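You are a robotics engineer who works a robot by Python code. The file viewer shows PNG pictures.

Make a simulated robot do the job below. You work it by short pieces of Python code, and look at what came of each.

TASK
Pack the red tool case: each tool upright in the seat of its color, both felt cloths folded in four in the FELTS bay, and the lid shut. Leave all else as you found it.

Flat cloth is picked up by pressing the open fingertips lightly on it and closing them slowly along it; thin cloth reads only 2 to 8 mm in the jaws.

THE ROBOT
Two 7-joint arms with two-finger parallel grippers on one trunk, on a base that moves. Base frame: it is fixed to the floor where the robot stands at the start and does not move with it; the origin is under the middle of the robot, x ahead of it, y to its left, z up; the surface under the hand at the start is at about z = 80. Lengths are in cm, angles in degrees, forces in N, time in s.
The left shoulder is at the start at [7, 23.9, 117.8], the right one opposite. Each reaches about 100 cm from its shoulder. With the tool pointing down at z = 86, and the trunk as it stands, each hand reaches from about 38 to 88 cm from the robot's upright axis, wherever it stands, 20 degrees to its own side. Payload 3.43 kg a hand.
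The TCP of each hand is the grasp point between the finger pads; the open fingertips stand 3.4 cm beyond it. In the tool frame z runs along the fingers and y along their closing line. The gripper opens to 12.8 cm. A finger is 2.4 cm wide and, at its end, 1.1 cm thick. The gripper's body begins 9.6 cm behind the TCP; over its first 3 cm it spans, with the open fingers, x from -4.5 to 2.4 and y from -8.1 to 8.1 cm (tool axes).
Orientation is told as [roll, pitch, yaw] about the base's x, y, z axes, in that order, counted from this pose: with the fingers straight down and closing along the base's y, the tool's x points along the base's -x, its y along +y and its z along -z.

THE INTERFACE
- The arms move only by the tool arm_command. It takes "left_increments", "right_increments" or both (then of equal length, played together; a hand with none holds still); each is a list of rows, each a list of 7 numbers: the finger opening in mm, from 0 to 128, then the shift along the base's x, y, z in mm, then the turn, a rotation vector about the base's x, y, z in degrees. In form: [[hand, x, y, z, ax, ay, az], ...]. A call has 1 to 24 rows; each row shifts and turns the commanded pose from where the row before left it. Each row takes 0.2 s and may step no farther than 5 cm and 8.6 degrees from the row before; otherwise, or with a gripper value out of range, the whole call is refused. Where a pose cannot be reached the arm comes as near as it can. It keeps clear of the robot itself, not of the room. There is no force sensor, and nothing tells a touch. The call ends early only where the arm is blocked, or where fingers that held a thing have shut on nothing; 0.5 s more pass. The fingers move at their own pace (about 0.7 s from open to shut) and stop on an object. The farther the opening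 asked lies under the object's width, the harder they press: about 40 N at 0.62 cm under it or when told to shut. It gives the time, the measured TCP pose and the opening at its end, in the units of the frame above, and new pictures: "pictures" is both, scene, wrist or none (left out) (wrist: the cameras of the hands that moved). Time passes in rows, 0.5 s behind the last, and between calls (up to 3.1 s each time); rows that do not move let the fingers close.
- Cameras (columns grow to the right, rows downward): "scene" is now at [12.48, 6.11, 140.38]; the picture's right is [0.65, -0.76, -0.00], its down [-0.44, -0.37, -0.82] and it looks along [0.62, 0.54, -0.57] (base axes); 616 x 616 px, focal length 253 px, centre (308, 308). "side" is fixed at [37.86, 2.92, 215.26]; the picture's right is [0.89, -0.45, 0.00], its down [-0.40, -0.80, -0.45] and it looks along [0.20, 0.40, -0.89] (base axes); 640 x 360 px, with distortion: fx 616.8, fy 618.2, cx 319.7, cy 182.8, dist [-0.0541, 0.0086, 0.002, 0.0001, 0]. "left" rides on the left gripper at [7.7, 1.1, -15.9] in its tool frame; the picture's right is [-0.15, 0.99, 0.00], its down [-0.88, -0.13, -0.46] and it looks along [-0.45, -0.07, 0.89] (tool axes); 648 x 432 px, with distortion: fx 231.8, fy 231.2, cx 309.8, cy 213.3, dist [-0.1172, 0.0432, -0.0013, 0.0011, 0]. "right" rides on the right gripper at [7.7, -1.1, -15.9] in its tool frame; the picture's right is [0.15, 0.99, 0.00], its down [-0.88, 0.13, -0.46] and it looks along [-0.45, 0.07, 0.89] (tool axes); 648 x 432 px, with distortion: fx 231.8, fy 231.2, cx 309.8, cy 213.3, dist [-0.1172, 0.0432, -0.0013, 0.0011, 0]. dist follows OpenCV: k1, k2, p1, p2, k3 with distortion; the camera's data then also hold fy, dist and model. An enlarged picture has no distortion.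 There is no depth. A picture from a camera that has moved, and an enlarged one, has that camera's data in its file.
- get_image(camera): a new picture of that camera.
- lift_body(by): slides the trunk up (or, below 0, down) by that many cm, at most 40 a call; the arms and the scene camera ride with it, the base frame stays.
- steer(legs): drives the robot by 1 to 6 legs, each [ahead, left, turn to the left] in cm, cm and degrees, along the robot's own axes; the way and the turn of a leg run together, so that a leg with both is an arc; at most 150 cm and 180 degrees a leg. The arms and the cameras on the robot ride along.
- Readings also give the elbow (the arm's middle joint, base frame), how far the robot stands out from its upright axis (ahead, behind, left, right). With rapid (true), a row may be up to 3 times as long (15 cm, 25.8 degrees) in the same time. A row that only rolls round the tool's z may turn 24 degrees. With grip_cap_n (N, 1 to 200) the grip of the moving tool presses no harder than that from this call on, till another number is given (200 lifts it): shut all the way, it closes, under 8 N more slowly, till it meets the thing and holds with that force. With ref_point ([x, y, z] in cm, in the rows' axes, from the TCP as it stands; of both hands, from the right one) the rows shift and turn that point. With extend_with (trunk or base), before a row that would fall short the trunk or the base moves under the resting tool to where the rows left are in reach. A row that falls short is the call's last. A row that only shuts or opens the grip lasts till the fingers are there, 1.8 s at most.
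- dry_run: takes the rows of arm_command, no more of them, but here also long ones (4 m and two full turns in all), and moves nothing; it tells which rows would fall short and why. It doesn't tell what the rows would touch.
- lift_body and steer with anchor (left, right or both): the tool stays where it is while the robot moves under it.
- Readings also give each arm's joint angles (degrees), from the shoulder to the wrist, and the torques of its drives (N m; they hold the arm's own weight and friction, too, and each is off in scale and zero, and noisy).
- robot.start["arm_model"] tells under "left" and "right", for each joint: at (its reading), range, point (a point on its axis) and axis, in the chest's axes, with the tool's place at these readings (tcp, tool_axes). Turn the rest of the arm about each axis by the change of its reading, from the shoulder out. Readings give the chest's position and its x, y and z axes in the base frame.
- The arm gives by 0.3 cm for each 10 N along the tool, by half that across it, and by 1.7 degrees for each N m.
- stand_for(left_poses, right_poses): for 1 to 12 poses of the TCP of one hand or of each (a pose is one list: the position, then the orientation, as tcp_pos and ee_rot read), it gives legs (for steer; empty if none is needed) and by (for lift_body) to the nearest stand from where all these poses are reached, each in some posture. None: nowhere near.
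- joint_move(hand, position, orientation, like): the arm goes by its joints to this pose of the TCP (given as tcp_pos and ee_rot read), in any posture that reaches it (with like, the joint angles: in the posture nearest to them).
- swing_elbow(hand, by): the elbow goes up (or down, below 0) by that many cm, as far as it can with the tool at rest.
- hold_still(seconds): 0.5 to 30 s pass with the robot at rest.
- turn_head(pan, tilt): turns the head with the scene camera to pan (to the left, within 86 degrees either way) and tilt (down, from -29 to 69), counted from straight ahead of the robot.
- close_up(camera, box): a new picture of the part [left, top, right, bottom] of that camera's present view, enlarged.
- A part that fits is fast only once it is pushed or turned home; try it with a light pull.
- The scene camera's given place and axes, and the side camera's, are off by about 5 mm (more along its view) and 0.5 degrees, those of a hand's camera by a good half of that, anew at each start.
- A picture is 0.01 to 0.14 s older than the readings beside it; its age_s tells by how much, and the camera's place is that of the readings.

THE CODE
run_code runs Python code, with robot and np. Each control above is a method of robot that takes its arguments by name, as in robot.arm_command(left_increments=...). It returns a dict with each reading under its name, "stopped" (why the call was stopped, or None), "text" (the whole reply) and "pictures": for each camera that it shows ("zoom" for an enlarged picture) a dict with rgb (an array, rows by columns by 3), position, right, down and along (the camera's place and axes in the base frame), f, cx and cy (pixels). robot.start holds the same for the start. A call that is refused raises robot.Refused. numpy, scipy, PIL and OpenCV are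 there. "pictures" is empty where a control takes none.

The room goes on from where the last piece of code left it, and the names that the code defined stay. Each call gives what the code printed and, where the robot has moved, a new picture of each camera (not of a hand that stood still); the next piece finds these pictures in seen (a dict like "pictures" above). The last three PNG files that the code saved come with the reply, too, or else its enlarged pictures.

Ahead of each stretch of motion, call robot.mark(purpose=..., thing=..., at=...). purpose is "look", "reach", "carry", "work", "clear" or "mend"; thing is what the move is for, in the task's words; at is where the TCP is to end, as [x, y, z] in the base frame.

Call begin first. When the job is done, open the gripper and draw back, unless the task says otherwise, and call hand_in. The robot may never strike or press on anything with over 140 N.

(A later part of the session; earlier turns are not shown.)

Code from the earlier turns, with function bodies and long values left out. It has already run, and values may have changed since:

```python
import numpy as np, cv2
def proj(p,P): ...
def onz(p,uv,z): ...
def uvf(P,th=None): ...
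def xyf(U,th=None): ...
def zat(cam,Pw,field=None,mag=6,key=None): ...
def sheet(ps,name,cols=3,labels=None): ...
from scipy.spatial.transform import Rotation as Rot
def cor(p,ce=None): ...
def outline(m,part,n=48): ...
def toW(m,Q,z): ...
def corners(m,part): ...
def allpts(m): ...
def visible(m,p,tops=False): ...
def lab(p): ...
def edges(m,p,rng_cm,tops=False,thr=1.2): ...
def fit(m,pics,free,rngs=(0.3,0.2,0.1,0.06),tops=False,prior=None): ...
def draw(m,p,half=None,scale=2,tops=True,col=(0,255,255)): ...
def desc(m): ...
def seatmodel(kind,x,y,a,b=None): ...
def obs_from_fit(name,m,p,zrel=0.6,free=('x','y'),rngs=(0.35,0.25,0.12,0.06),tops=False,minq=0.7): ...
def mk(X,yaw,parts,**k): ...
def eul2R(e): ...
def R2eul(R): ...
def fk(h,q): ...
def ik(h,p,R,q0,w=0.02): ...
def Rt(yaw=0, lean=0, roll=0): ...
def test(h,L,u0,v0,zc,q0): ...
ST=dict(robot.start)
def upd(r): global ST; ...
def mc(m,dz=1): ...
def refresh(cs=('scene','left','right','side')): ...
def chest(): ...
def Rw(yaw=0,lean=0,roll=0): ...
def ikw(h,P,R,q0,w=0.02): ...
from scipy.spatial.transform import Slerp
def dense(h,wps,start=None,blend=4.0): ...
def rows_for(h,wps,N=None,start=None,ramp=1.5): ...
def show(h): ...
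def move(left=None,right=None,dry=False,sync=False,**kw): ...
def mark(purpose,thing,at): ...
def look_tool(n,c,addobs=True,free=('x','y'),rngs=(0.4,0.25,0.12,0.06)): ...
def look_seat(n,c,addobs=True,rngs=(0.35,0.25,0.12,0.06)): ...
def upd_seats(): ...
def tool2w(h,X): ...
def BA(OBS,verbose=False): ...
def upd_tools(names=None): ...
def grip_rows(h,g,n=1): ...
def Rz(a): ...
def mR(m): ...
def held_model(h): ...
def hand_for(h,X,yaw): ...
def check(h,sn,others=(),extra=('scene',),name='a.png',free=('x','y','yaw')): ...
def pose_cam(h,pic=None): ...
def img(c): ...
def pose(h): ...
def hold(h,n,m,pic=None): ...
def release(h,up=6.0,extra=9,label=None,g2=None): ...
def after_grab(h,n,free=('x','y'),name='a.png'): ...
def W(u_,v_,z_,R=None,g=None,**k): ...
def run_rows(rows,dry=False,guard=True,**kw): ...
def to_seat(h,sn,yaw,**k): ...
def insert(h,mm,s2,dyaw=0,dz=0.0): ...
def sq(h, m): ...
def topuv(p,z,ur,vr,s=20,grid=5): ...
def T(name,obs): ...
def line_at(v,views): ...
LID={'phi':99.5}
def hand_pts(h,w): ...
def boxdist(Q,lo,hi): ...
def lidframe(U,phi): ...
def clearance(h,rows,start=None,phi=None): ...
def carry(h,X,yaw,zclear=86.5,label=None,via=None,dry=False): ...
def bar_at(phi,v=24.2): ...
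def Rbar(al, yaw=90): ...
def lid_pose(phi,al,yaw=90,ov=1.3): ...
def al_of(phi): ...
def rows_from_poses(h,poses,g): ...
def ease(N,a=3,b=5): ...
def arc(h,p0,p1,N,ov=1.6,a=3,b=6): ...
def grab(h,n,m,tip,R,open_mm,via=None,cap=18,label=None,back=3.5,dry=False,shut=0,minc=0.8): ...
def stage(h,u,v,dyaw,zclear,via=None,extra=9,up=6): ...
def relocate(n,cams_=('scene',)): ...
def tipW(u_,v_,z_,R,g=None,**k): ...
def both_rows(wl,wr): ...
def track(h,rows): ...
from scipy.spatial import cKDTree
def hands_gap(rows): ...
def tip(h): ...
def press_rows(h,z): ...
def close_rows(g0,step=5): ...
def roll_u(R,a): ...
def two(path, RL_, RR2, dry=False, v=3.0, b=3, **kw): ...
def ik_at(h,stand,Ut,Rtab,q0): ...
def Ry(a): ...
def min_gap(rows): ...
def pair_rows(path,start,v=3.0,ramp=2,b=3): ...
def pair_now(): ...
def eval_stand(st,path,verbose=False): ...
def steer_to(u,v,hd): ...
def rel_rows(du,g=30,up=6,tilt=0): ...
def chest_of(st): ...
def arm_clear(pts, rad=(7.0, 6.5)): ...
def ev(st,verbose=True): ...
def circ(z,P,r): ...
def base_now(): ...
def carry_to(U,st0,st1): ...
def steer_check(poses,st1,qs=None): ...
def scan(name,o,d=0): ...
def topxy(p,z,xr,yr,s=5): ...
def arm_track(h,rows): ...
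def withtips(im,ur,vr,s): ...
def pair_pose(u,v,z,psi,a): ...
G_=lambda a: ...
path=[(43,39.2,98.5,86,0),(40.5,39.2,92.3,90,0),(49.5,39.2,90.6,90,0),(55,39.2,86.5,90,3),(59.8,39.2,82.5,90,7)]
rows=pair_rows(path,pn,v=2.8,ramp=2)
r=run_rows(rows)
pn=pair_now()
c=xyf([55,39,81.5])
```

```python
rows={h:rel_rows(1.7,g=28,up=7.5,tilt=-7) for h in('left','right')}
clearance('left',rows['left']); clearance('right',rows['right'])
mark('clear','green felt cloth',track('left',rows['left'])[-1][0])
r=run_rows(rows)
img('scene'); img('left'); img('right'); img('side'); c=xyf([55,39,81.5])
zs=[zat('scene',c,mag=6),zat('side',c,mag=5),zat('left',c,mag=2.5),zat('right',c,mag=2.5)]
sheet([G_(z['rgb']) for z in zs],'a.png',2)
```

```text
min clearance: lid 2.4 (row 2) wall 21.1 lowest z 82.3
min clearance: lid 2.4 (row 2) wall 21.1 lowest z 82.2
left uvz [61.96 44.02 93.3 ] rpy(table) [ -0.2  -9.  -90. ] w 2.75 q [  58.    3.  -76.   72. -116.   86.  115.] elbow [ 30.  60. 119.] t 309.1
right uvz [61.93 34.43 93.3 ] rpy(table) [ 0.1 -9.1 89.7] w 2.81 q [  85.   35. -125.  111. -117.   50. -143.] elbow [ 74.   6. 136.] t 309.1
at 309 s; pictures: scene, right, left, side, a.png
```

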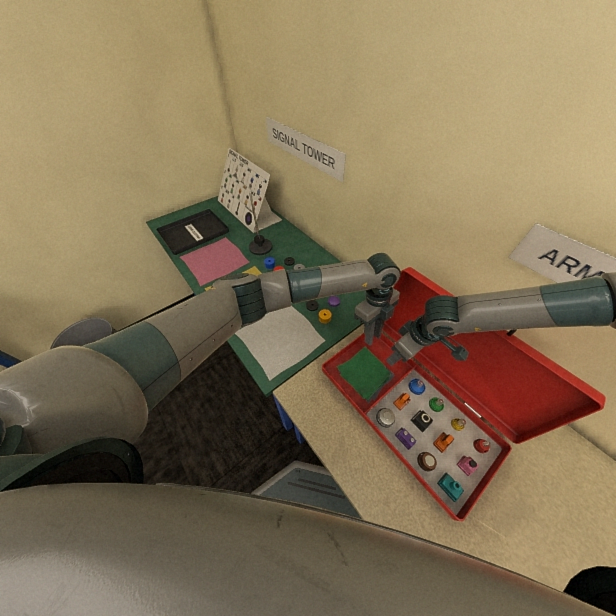

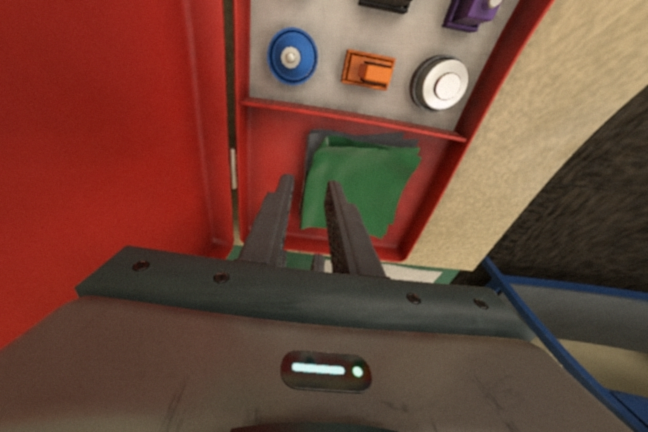

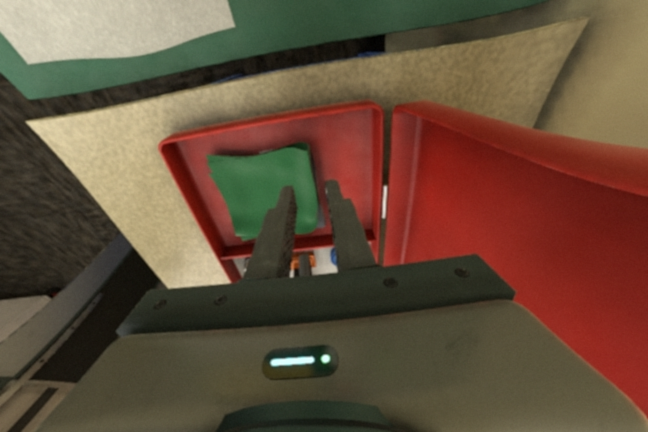

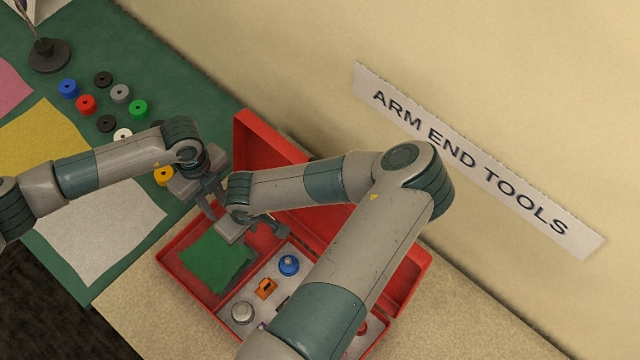

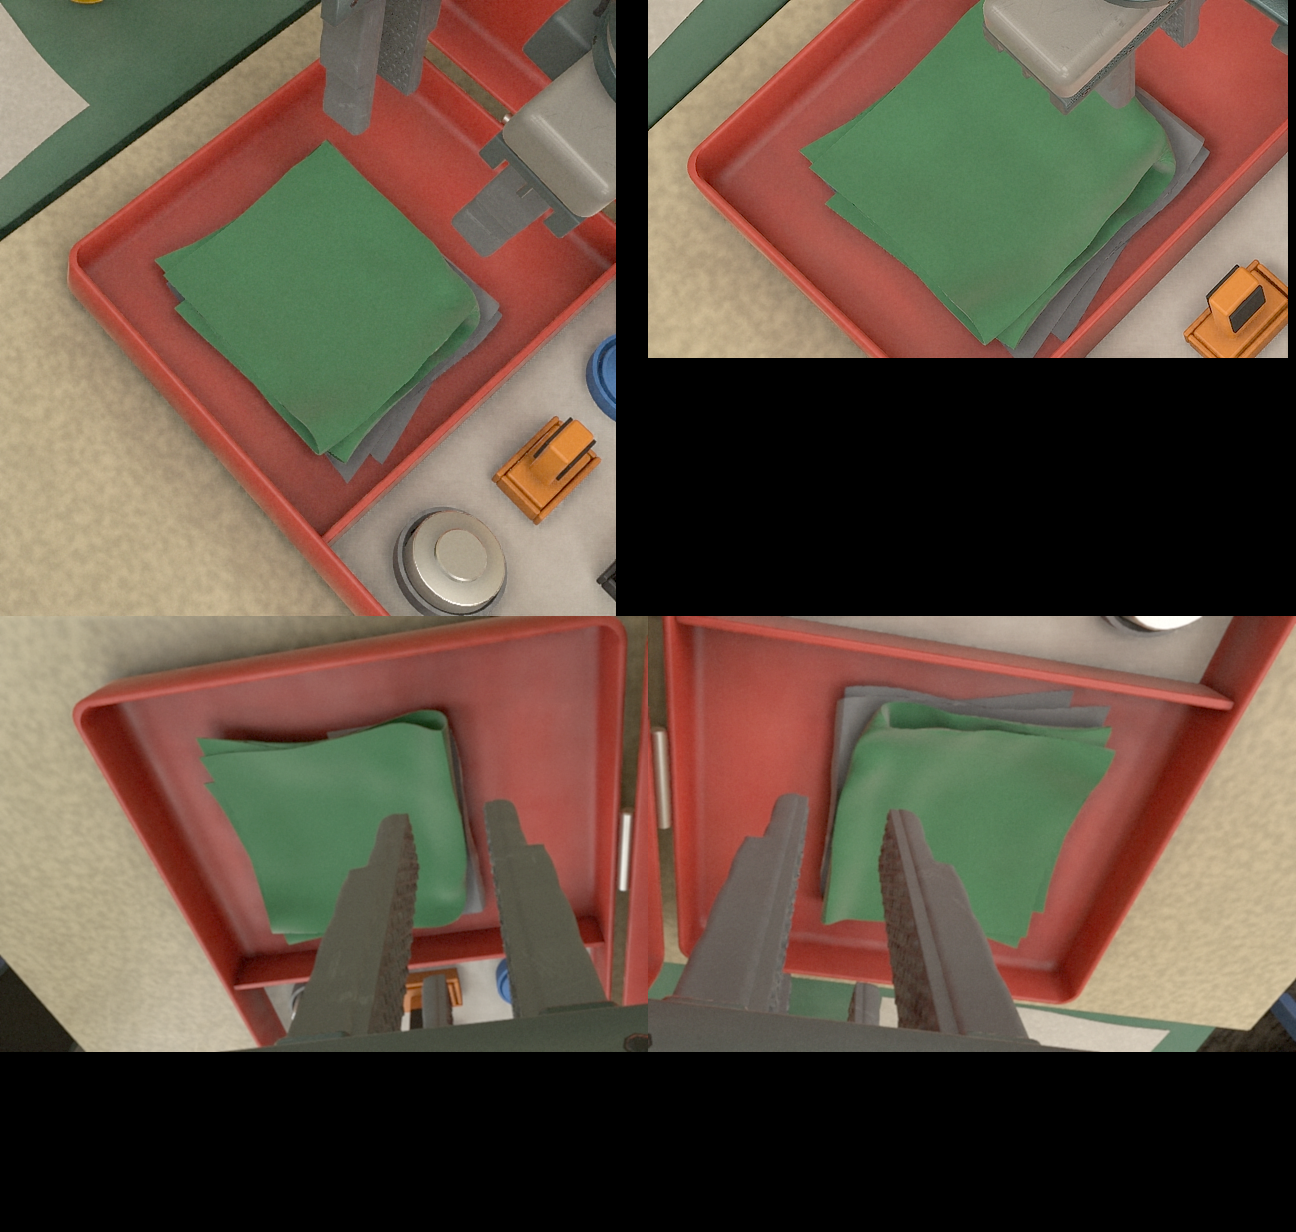

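```python
ur,vr=(44,68),(28,51)
sheet([G_(topuv(z,81.6,ur,vr,24,grid=2)) for z in zs],'a.png',2)
def tri(obs):
    A=np.zeros((3,3));b=np.zeros(3)
    for p,(x,y) in obs:
        p=cor(p); P1=onz(p,(x,y),80.) if False else None
        d=np.array(p['along'])+np.array(p['right'])*(x-p['cx'])/p['f']+np.array(p['down'])*(y-p['cy'])/p['f']; d/=np.linalg.norm(d)
        M=np.eye(3)-np.outer(d,d); A+=M; b+=M@np.array(p['position'])
    return uvf(np.linalg.solve(A,b))
print('far-left top corner',tri([(zs[0],(326,141)),(zs[3],(824-648,922-616))]), tri([(zs[0],(326,141)),(zs[2],(443,726-616))]))
print('near-left corner',tri([(zs[0],(156,260)),(zs[1],(801-648,151)),(zs[2],(198,739-616))]))
print('near-right top corner',tri([(zs[0],(320,455)),(zs[1],(985-648,345)),(zs[3],(1114-648,750-616))]))
```

```text
far-left top corner [61.83 45.11 83.09] [62.01 45.2  82.77]
near-left corner [49.78 46.12 81.86]
near-right top corner [49.09 33.09 81.83]
at 309 s; pictures: a.png
```

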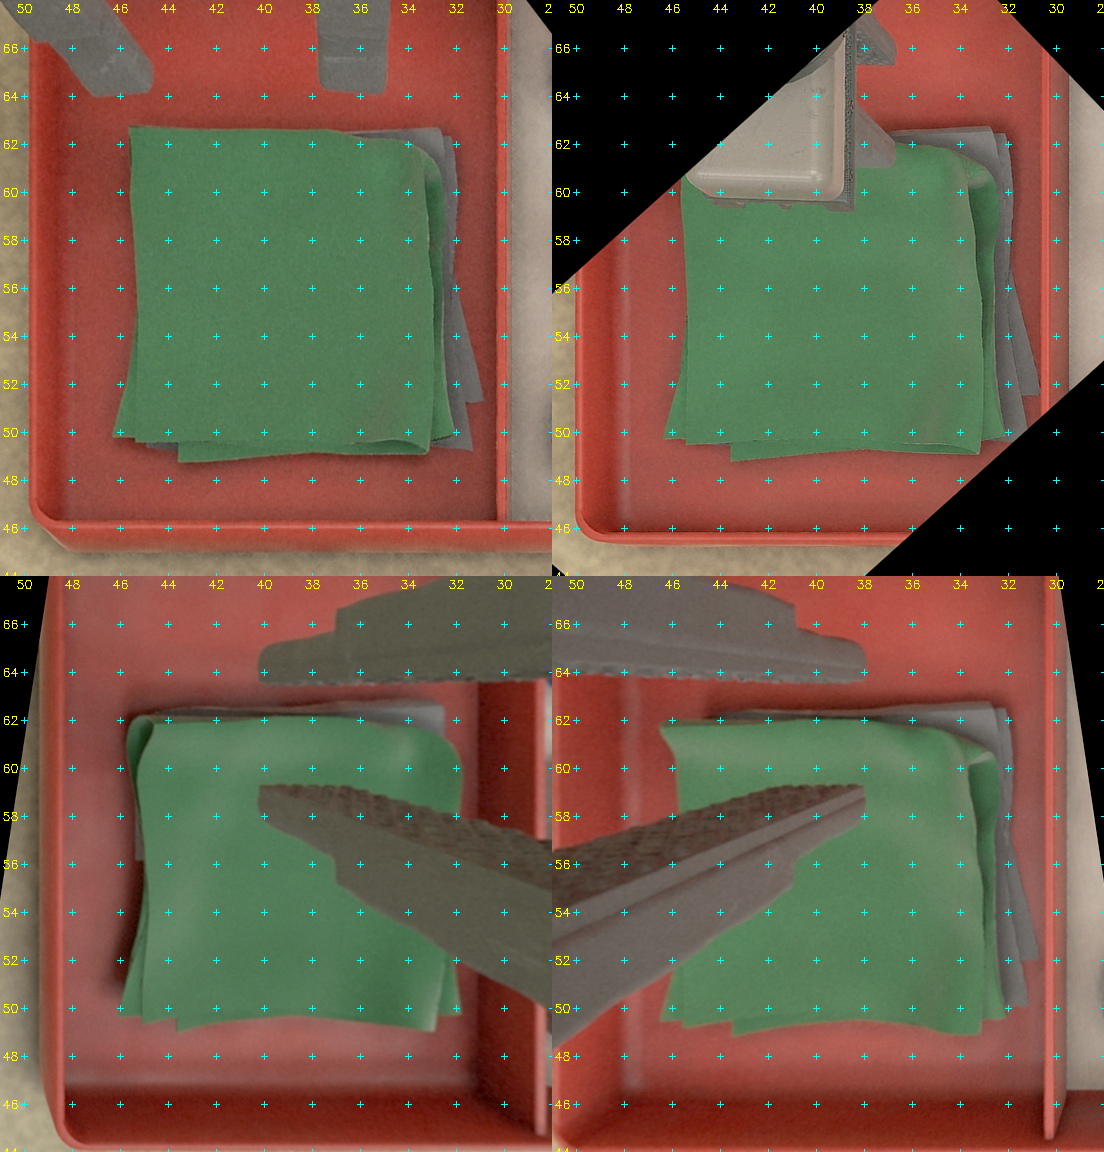

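```python
for h,yaw,alf in(('right',90,lambda p:82+10*p/99.5),('right',90,lambda p:88+6*p/99.5),('left',270,lambda p:80-2*p/99.5)):
    q=np.array(ST[h+'_joint angles'],float); print(h,yaw)
    p0,R0_=pose(h); P1,R1=lid_pose(99.3,alf(99.3),yaw=yaw,ov=1.6)
    sl=Slerp([0,1],Rot.from_matrix([R0_,R1])); mid=xyf([62,uvf(P1)[1]+4,117])
    for f in np.linspace(0,1,8): q,e,pts=ikw(h,p0+(mid-p0)*f,sl(f).as_matrix(),q)
    for f in np.linspace(0,1,6): q,e,pts=ikw(h,mid+(P1-mid)*f,R1,q)
    for ph in np.linspace(99.3,0,21):
        P_,R_=lid_pose(ph,alf(ph),yaw=yaw,ov=1.6); q,e,pts=ikw(h,P_,R_,q)
        if round(ph)%20==0 or ph>99 or abs(ph-49.6)<1: print('  %5.1f e%.1f'%(ph,e),q.round(0),'elbow',pts[3].round(0),'d %.0f'%np.linalg.norm(pts[5]-pts[1]))
```

```text
right 90
   99.3 e4.0 [ 105.   53. -119.  110.  -90.   72. -170.] elbow [ 74.  -7. 147.] d 50
   59.6 e0.0 [  96.   48. -110.  135. -100.   78. -143.] elbow [ 75.  -4. 143.] d 36
   49.6 e0.0 [  92.   44. -111.  140. -107.   79. -132.] elbow [ 75.  -0. 141.] d 34
   39.7 e0.1 [  87.   38. -114.  142. -114.   80. -123.] elbow [ 75.   4. 138.] d 32
   19.9 e0.0 [  78.   27. -122.  140. -129.   82. -109.] elbow [ 72.  11. 131.] d 33
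    0.0 e0.0 [  67.   22. -127.  130. -140.   82. -107.] elbow [ 69.  13. 123.] d 39
right 90
   99.3 e4.7 [ 101.   54. -112.  110.  -90.   75. -170.] elbow [ 74.  -8. 145.] d 50
   59.6 e0.0 [  87.   51.  -98.  133.  -98.   83. -148.] elbow [ 74.  -6. 139.] d 37
   49.6 e0.0 [  83.   47. -100.  138. -103.   83. -139.] elbow [ 75.  -3. 137.] d 35
   39.7 e0.0 [  79.   43. -102.  140. -111.   84. -131.] elbow [ 74.   0. 134.] d 33
   19.9 e0.0 [  68.   35. -108.  139. -126.   86. -121.] elbow [ 72.   5. 126.] d 34
    0.0 e0.0 [  58.   31. -114.  130. -138.   82. -121.] elbow [ 69.   5. 119.] d 39
left 270
   99.3 e2.8 [  83.  -21.  -90.   62. -105.   77.  134.] elbow [ 43.  47. 136.] d 69
   59.6 e0.0 [  82.  -10.  -94.  101. -109.   85.  162.] elbow [ 40.  55. 135.] d 54
   49.6 e0.0 [  80.   -8.  -96.  108. -112.   86.  167.] elbow [ 39.  56. 133.] d 51
   39.7 e0.0 [  73.   -5.  -97.  114. -118.   90.  170.] elbow [ 37.  57. 128.] d 48
   19.9 e0.0 [  60.   -1. -101.  117. -131.   93.  170.] elbow [ 32.  57. 119.] d 46
    0.0 e0.0 [  54.    1. -109.  112. -141.   86.  169.] elbow [ 29.  57. 115.] d 49
at 309 s; pictures: none, as the robot has not moved
```

```python
def al2(ph): return float(np.interp(ph,[-2,10,35,55,80,100],[85,89,95,94,85,77]))
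h='right'; q=np.array(ST[h+'_joint angles'],float)
P1,R1=lid_pose(99.3,al2(99.3),yaw=90,ov=1.5)
wr=[W(61.5,31,104,Rbar(86,88),g=28,v=3.6),W(65,26,117.5,Rbar(79,88),g=28,v=3.6),dict(p=P1-R1[:,2]*5.5,R=R1,g=28,v=3,b=2),dict(p=P1-R1[:,2]*3.0,R=R1,g=28,v=1.8)]
wl=[W(57,53,97,Rw(262,6),g=28,v=3.2),W(48,60,102,Rw(240,3),g=28,v=3.2)]
rows={'right':rows_for('right',wr),'left':rows_for('left',wl)}
run_rows(rows,dry=True); hands_gap(rows); clearance('right',rows['right']); clearance('left',rows['left'])
for p,R in track(h,rows[h]): q,e,pts=ikw(h,p,R,q)
print('pre e%.1f'%e,q.round(0))
for ph in np.linspace(99.3,0,21):
    P_,R_=lid_pose(ph,al2(ph),yaw=90,ov=1.5); q,e,pts=ikw(h,P_,R_,q)
    print('  %5.1f e%.1f'%(ph,e),q.round(0),'elbow',pts[3].round(0),'d %.0f'%np.linalg.norm(pts[5]-pts[1]))
```

```text
dry 14 rows: every row is in reach
gap between hands [ 4.7  7.5 10.3 12.9 15.5 17.6 19.8 22.1 23.9 25.2 26.6 28.  27.9 27.9]
min clearance: lid 3.1 (row 13) wall 9.2 lowest z 90.8
min clearance: lid 4.0 (row 0) wall 21.8 lowest z 90.1
pre e0.0 [ 114.   51. -126.  117.  -97.   71. -166.]
   99.3 e0.0 [ 111.   51. -127.  115. -100.   69. -166.] elbow [ 73.  -7. 149.] d 47
   94.3 e0.0 [ 111.   51. -127.  118.  -98.   69. -164.] elbow [ 73.  -7. 150.] d 46
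   89.4 e0.0 [ 112.   51. -126.  120.  -96.   70. -162.] elbow [ 73.  -7. 150.] d 45
   84.4 e0.0 [ 112.   50. -126.  123.  -95.   70. -160.] elbow [ 73.  -6. 150.] d 43
   79.4 e0.0 [ 111.   50. -125.  125.  -94.   69. -158.] elbow [ 73.  -6. 150.] d 42
   74.5 e0.0 [ 111.   49. -125.  127.  -93.   69. -155.] elbow [ 74.  -6. 150.] d 41
   69.5 e0.0 [ 110.   48. -124.  129.  -93.   68. -153.] elbow [ 74.  -5. 149.] d 40
   64.5 e0.0 [ 109.   47. -124.  131.  -93.   67. -150.] elbow [ 74.  -4. 149.] d 38
   59.6 e0.0 [ 107.   46. -124.  133.  -94.   65. -147.] elbow [ 74.  -3. 148.] d 38
   54.6 e0.0 [ 105.   45. -124.  134.  -95.   64. -144.] elbow [ 74.  -2. 147.] d 37
   49.6 e0.0 [ 103.   43. -124.  136.  -99.   63. -139.] elbow [ 74.  -1. 146.] d 36
   44.7 e0.0 [ 100.   41. -124.  138. -102.   63. -135.] elbow [ 75.   1. 145.] d 35
   39.7 e0.0 [  97.   39. -124.  138. -106.   63. -130.] elbow [ 75.   3. 143.] d 34
   34.8 e0.0 [  94.   37. -124.  139. -110.   63. -126.] elbow [ 75.   4. 141.] d 34
   29.8 e0.0 [  90.   35. -125.  139. -115.   65. -121.] elbow [ 74.   6. 139.] d 34
   24.8 e0.0 [  87.   32. -125.  139. -120.   67. -117.] elbow [ 74.   8. 137.] d 34
   19.9 e0.0 [  83.   30. -126.  138. -125.   69. -114.] elbow [ 73.   9. 134.] d 34
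   14.9 e0.0 [  80.   28. -127.  137. -129.   71. -111.] elbow [ 72.  11. 132.] d 35
    9.9 e0.0 [  76.   26. -128.  135. -132.   72. -109.] elbow [ 72.  12. 129.] d 36
    5.0 e0.0 [  73.   24. -129.  133. -135.   73. -108.] elbow [ 71.  12. 127.] d 38
    0.0 e0.0 [  70.   22. -130.  130. -138.   75. -107.] elbow [ 70.  13. 125.] d 39
at 309 s; pictures: scene, side
```

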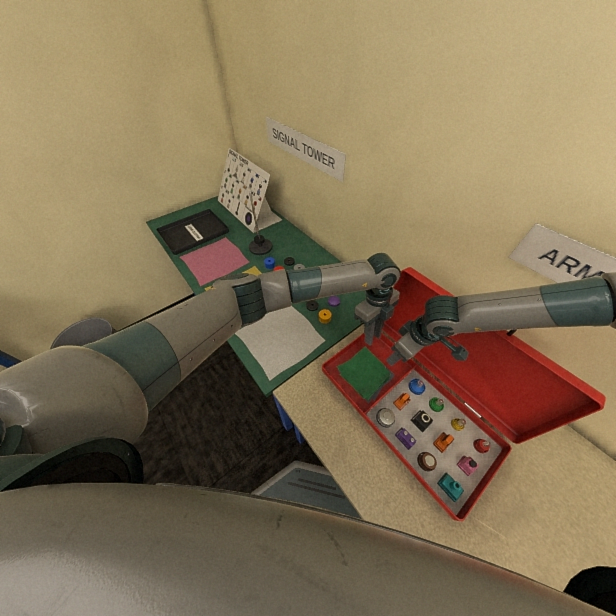

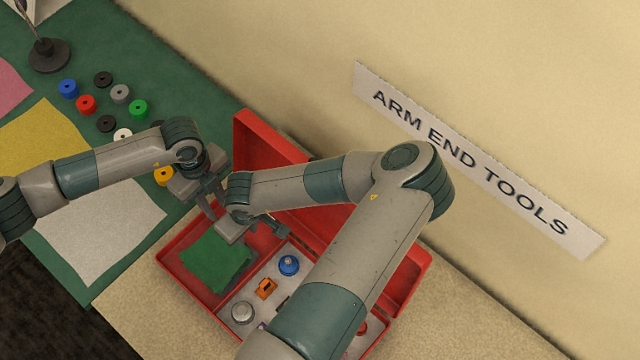

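```python
tr=track('right',rows['right'])
B=np.array([bar_at(99.3,v) for v in np.linspace(18,30,25)])
print(np.round([cKDTree(uvf(hand_pts('right',2.8)@R.T+p)).query(B)[0].min()-0.5 for p,R in tr],1))
poses=[tr[k] for k in(2,5,7,9,11,13)]+[lid_pose(ph,al2(ph),yaw=90,ov=1.5) for ph in np.linspace(99.3,-0.5,17)]
rr=rows_from_poses('right',poses,28)
rl=rows_from_poses('left',[track('left',rows['left'])[-1]]*len(poses),28)
print(robot.dry_run(right_increments=[[float(x) for x in q] for q in rr],left_increments=[[float(x) for x in q] for q in rl])['text'])
```

```text
[ 7.2  7.6  7.9  8.5  9.9 10.8 10.2  9.   7.3  5.2  3.9  3.3  2.   1.6]
every row is in reach
at 309 s; pictures: scene, side
```

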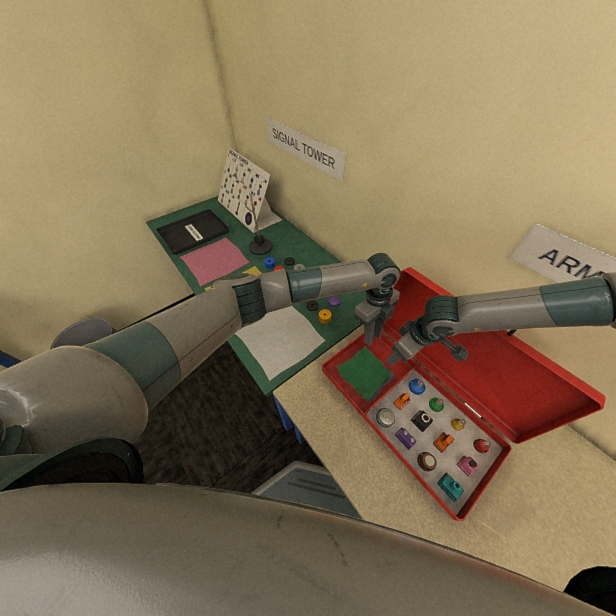

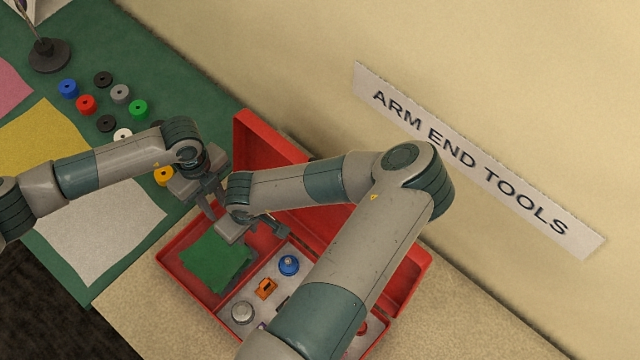

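```python
mark('reach','lid of the red tool case',tr[-1][0])
r=run_rows(rows); print(tip('right'),bar_at(99.3))
img('scene'); img('right'); img('side'); img('left')
Bp=xyf(bar_at(99.3)); zz=[zat('right',Bp,mag=3),zat('side',Bp,mag=6),zat('scene',Bp,mag=6),zat('scene',xyf([57,20,83]),mag=3)]
ims=[]
for z in zz[:3]:
    im=G_(z['rgb']).copy()
    for v in(20,22,24.2,26,28):
        uv=proj(cor(z),xyf(bar_at(99.3,v))); cv2.drawMarker(im,(int(uv[0]),int(uv[1])),(0,255,255),cv2.MARKER_CROSS,8,1)
    ims.append(im)
sheet(ims+[G_(zz[3]['rgb'])],'a.png',2)
```

```text
right uvz [ 76.48  24.19 115.69] rpy(table) [-12.7   0.1  90.4] w 2.81 q [ 115.   51. -127.  117.  -97.   70. -166.] elbow [ 73.  -7. 151.] t 312.6
left uvz [ 47.96  59.97 102.02] rpy(table) [   0.2   -2.8 -119.9] w 2.75 q [  65.   30.  -77.  100. -109.   93.   88.] elbow [ 17.  74. 125.] t 312.6
[ 77.23  24.19 112.37] [ 77.6  24.2 110.9]
at 313 s; pictures: scene, right, left, side, a.png
```

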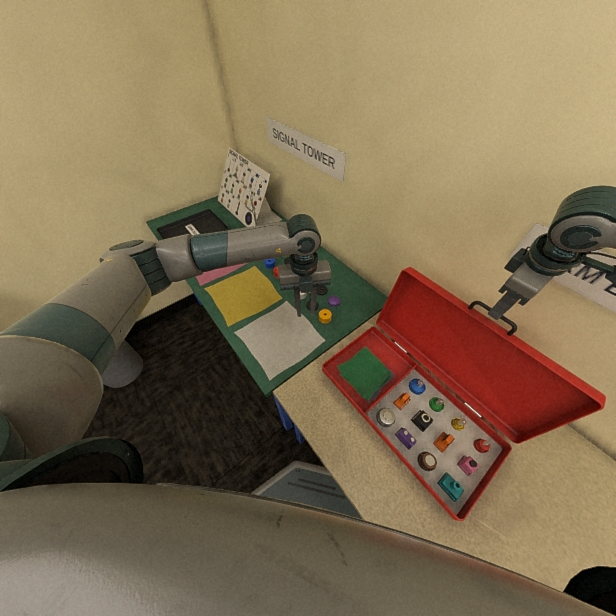

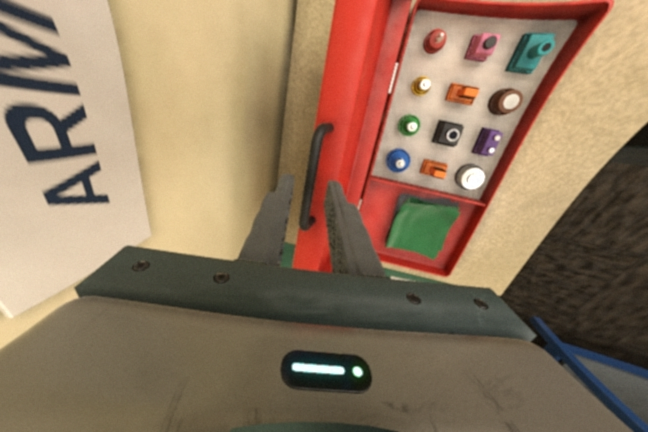

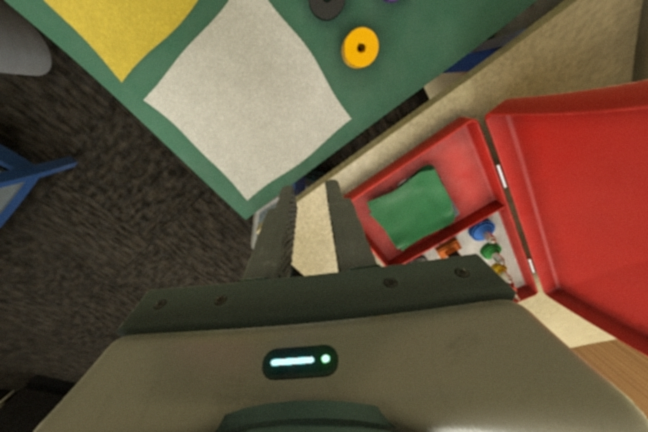

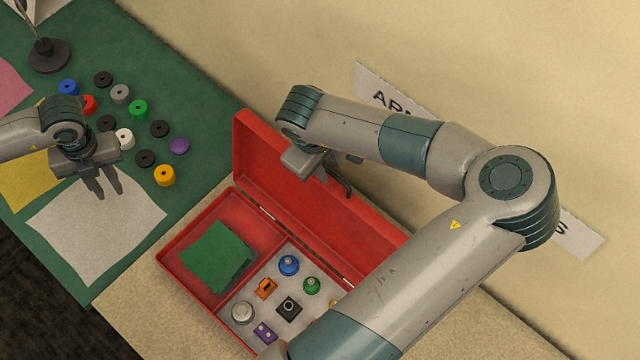

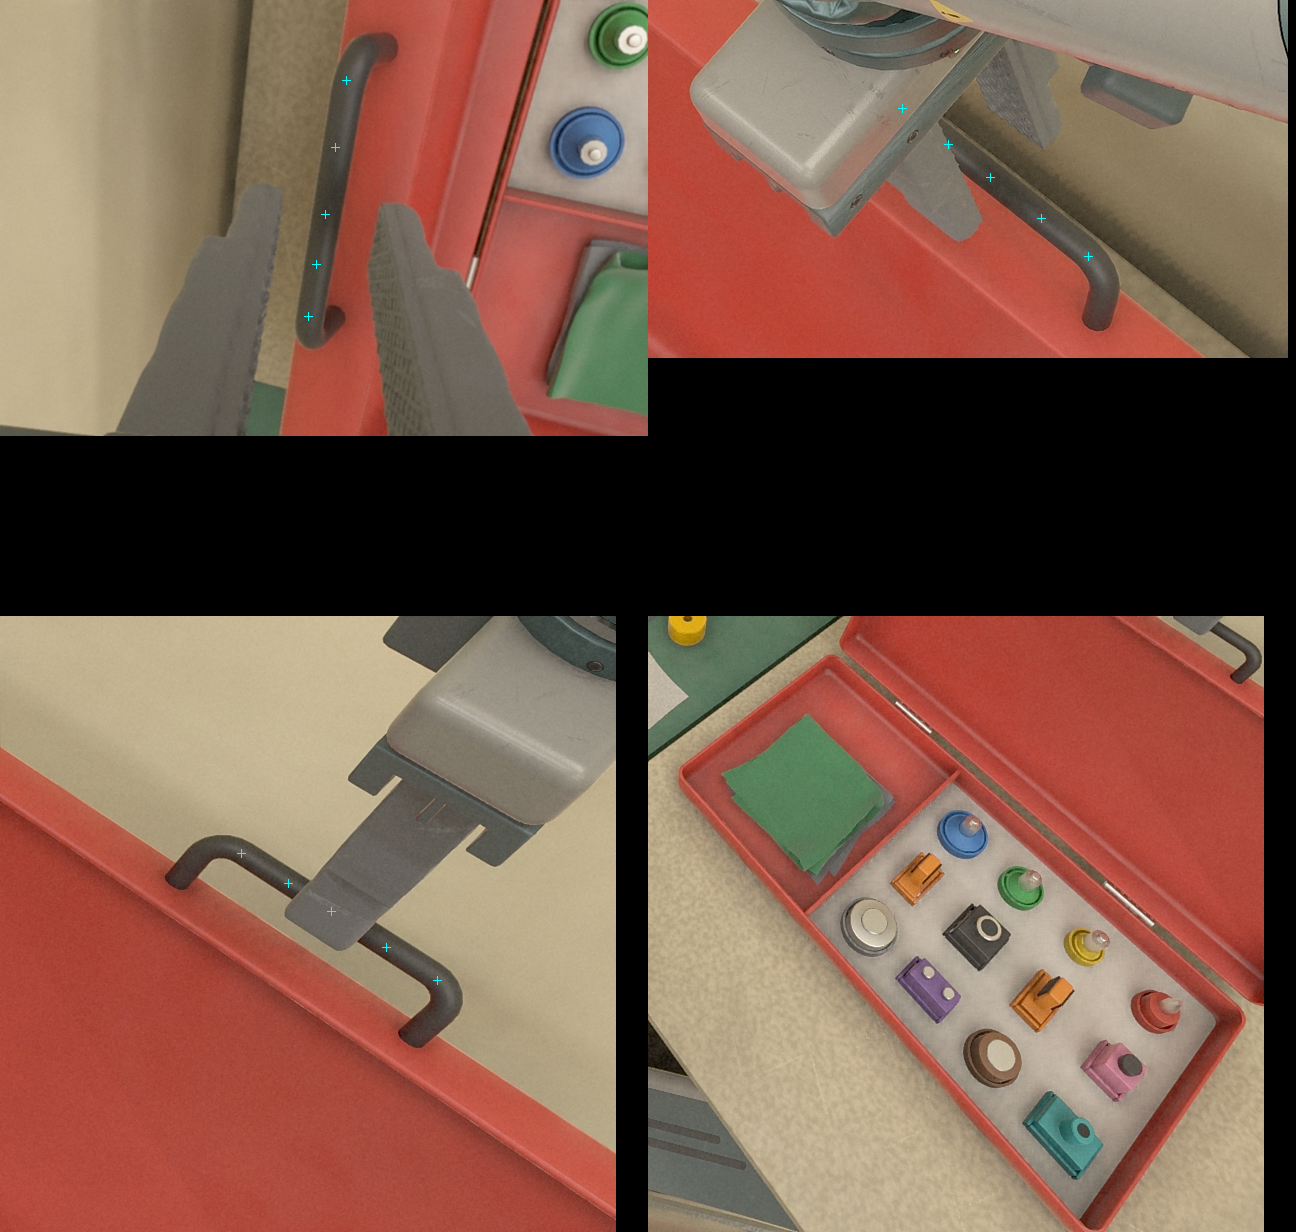

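```python
P1,R1=lid_pose(99.3,al2(99.3),yaw=90,ov=1.5)
mark('reach','lid of the red tool case',P1)
rows={'right':rows_for('right',[dict(p=P1,R=R1,g=26,v=1.6)])+grip_rows('right',0,1)}
r=run_rows(rows,grip_cap_n=15); w=ST['right_gripper_width']; print(w,tip('right'))
assert 0.75<w<1.15
phs=99.3+(0.0-99.3)*ease(23,3,7)
poses=[lid_pose(ph,al2(ph),yaw=90,ov=1.5) for ph in phs]
rows={'right':rows_from_poses('right',poses,0)}
print(np.round(np.linalg.norm(np.array(rows['right'])[:,1:4],axis=1)))
mark('work','lid of the red tool case',poses[-1][0])
r=run_rows(rows,grip_cap_n=15); print(tip('right'),uvf(poses[-1][0]),ST['right_gripper_width'])
LID['phi']=0
img('scene'); img('right'); img('side'); img('left')
zz=[zat('scene',xyf([45.3,40,83.5]),mag=6),zat('scene',xyf([47,2,83.5]),mag=6),zat('left',xyf([48,49,83.5]),mag=4),zat('right',xyf(bar_at(0)),mag=3)]
sheet([G_(z['rgb']) for z in zz],'a.png',2)
```

```text
right uvz [ 77.09  24.18 112.7 ] rpy(table) [-12.7  -0.1  89.8] w 0.97 q [ 112.   51. -128.  116. -100.   68. -165.] elbow [ 73.  -7. 150.] t 315.4
0.97 [ 77.84  24.18 109.38]
[ 4. 13. 22. 26. 26. 26. 26. 26. 26. 27. 27. 27. 27. 27. 27. 27. 25. 21.
 17. 14. 10.  6.  2.]
right uvz [42.45 24.24 88.14] rpy(table) [-4.7  0.4 90.5] w 0.99 q [  69.   23. -128.  130. -139.   77. -108.] elbow [ 69.  13. 124.] t 320.4
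[42.73 24.22 84.75] [42.49 24.2  88.1 ] 0.99
at 320 s; pictures: scene, right, side, a.png
```

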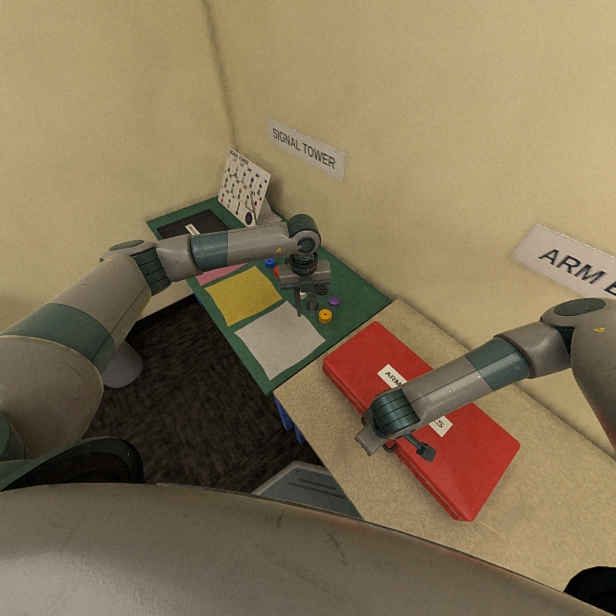

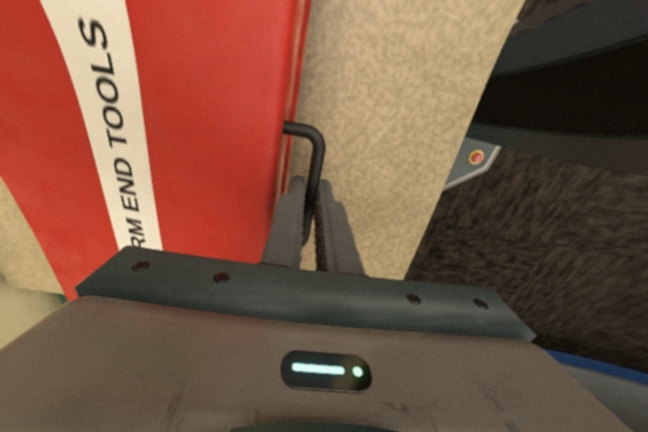

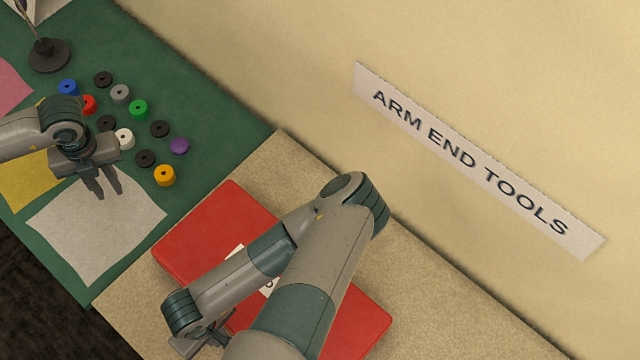

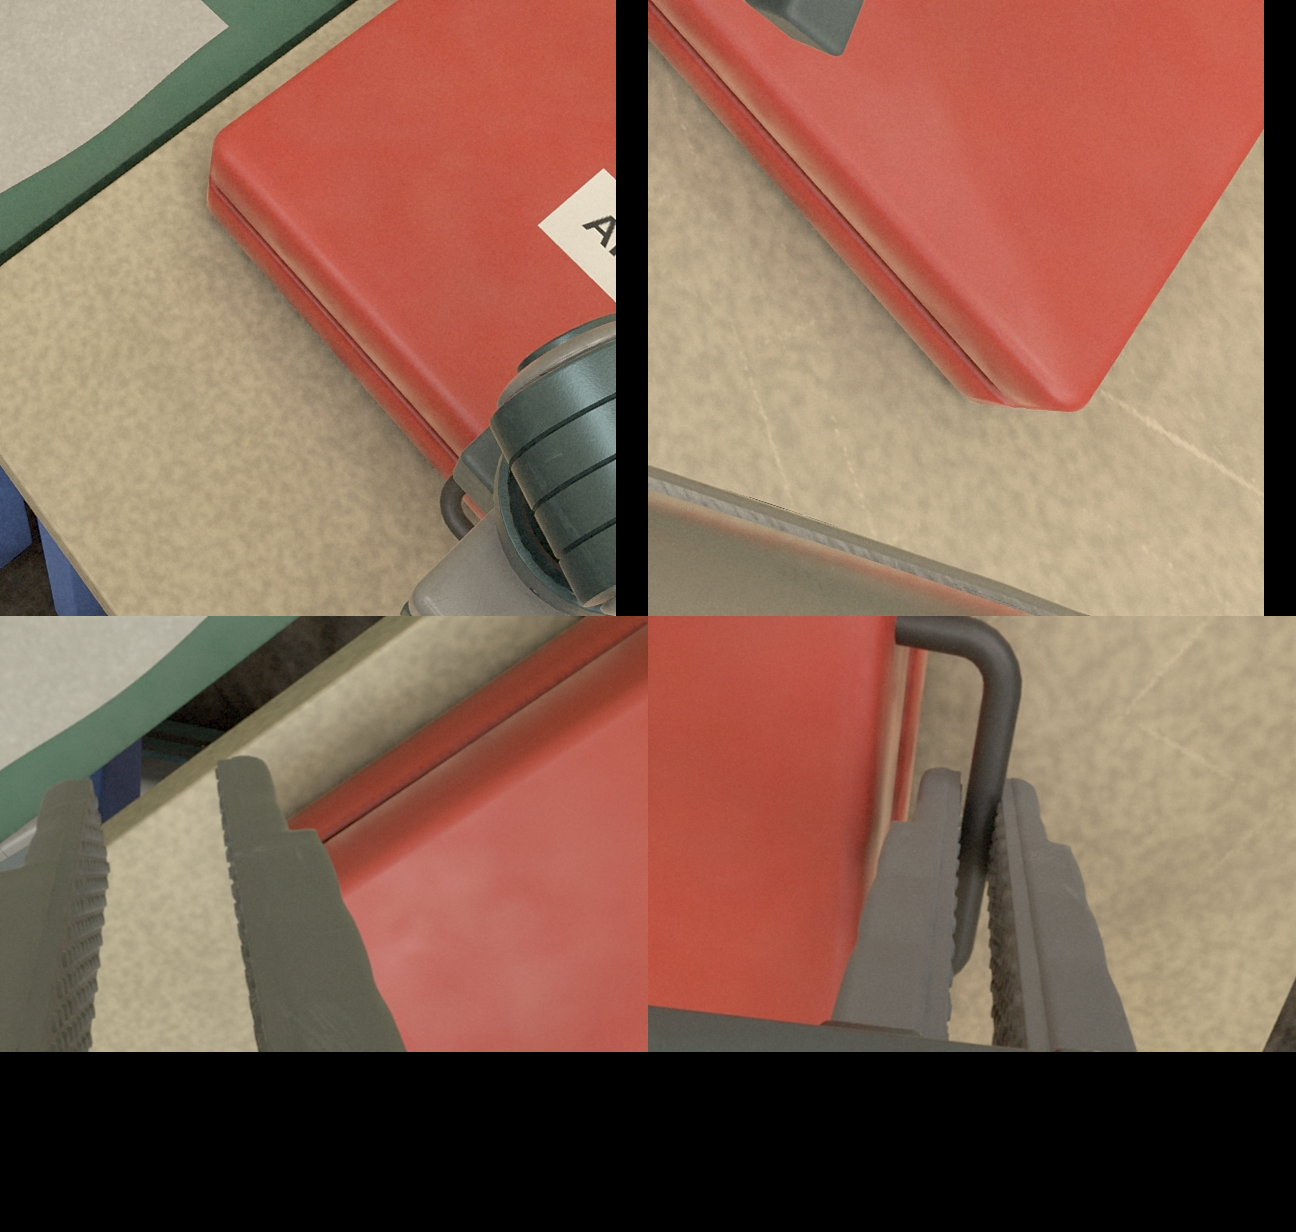

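```python
def sideview(p,v,ur,zr,s=40):
    p=cor(p); us=ur[0]+(np.arange(int((ur[1]-ur[0])*s))+.5)/s; zs_=zr[1]-(np.arange(int((zr[1]-zr[0])*s))+.5)/s
    Z_,U_=np.meshgrid(zs_,us,indexing='ij'); uv=proj(p,xyf(np.stack([U_,np.full_like(U_,v),Z_],-1))).astype(np.float32)
    im=G_(cv2.remap(p['rgb'],uv[...,0],uv[...,1],cv2.INTER_CUBIC)).copy()
    for z in range(int(zr[0]),int(zr[1])+1): cv2.putText(im,'-%d'%z,(0,int((zr[1]-z)*s)+4),0,0.4,(255,255,0),1)
    for u in range(int(ur[0]),int(ur[1]),5): cv2.putText(im,'%d'%u,(int((u-ur[0])*s),12),0,0.4,(255,255,0),1)
    return im
za=zat('left',xyf([52,49,84]),mag=6); zb=zat('left',xyf([66,49,84]),mag=6); zc=zat('left',xyf([58,49,84]),mag=2.5)
sheet([sideview(z,49,(43,73),(79,90)) for z in(za,zb,zc)],'a.png',1)
print(ST['right_joint torques'])
```

```text
[25.31, 0.92, 7.62, 2.62, -0.95, -0.05, 0.25]
at 320 s; pictures: a.png
```

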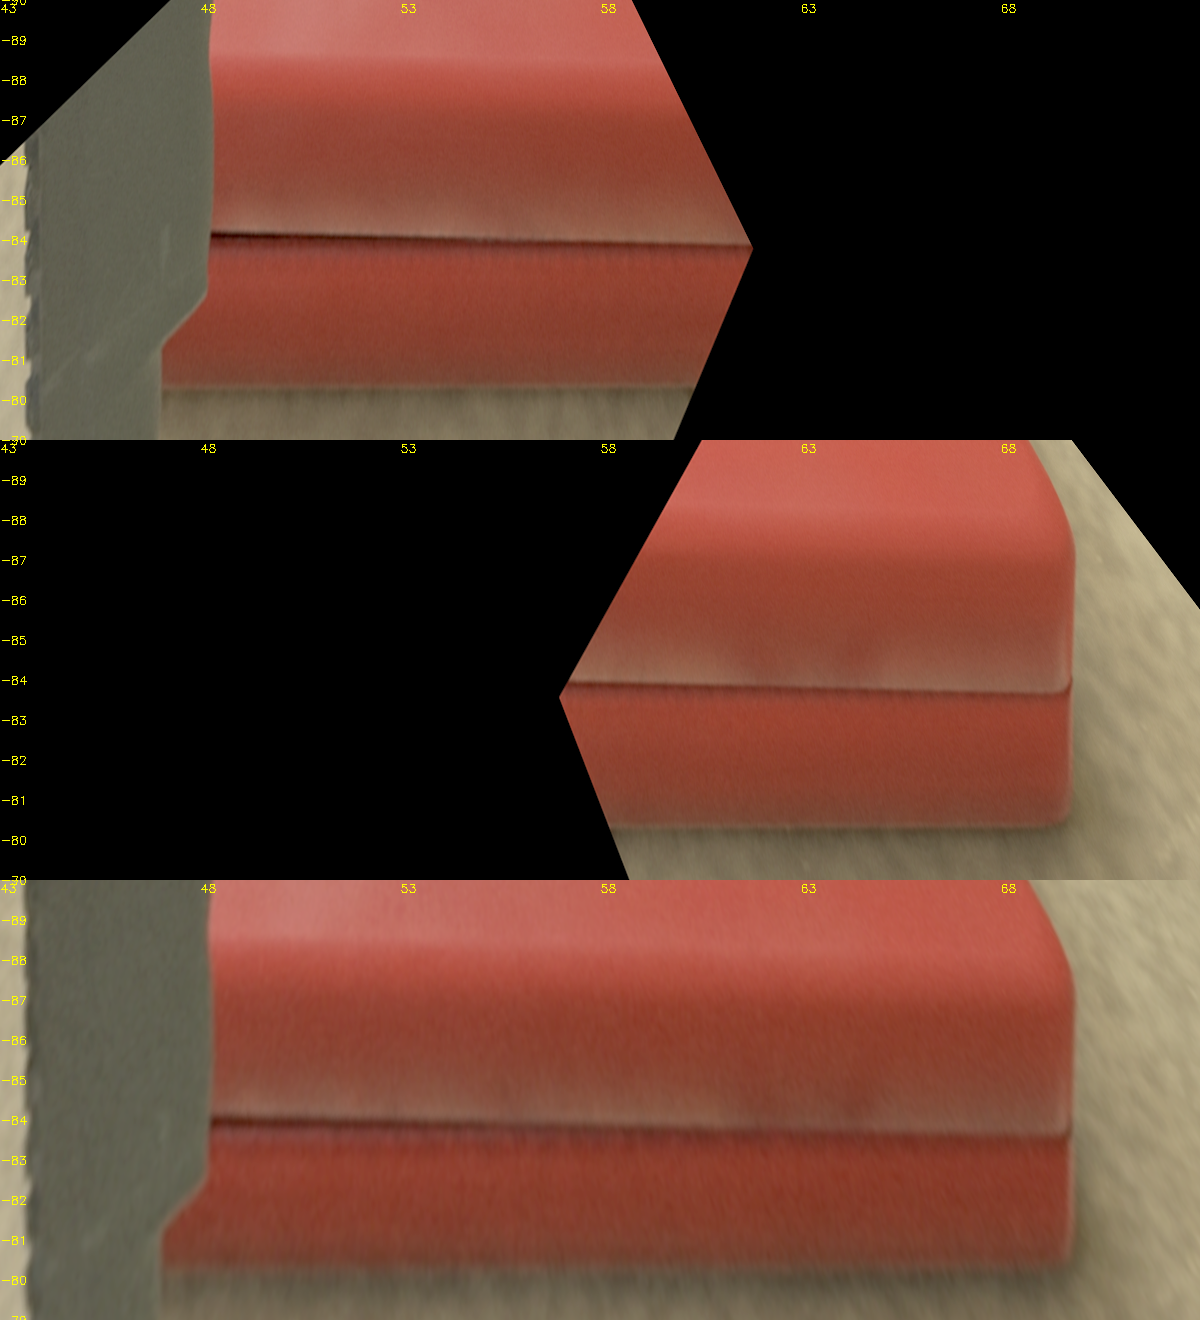

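```python
mark('work','lid of the red tool case',pose('right')[0]+[0,0,-0.75])
r=run_rows({'right':[[0,0,0,-d,0,0,0] for d in(3,3,1.5)]},grip_cap_n=15); print(tip('right'),ST['right_joint torques'])
img('left')
za=zat('left',xyf([52,49,84]),mag=6); zb=zat('left',xyf([66,49,84]),mag=6); zc=zat('left',xyf([58,49,84]),mag=2.5)
sheet([sideview(z,49,(43,73),(79,90)) for z in(za,zb,zc)],'a.png',1)
```

```text
right uvz [42.4  24.23 87.44] rpy(table) [-4.6  0.4 90.5] w 0.99 q [  68.   23. -129.  130. -139.   76. -108.] elbow [ 69.  12. 124.] t 321.4
[42.67 24.21 84.05] [26.35, 1.64, 8.02, 2.76, -1.06, 0.3, 0.39]
at 321 s; pictures: scene, right, side, a.png
```

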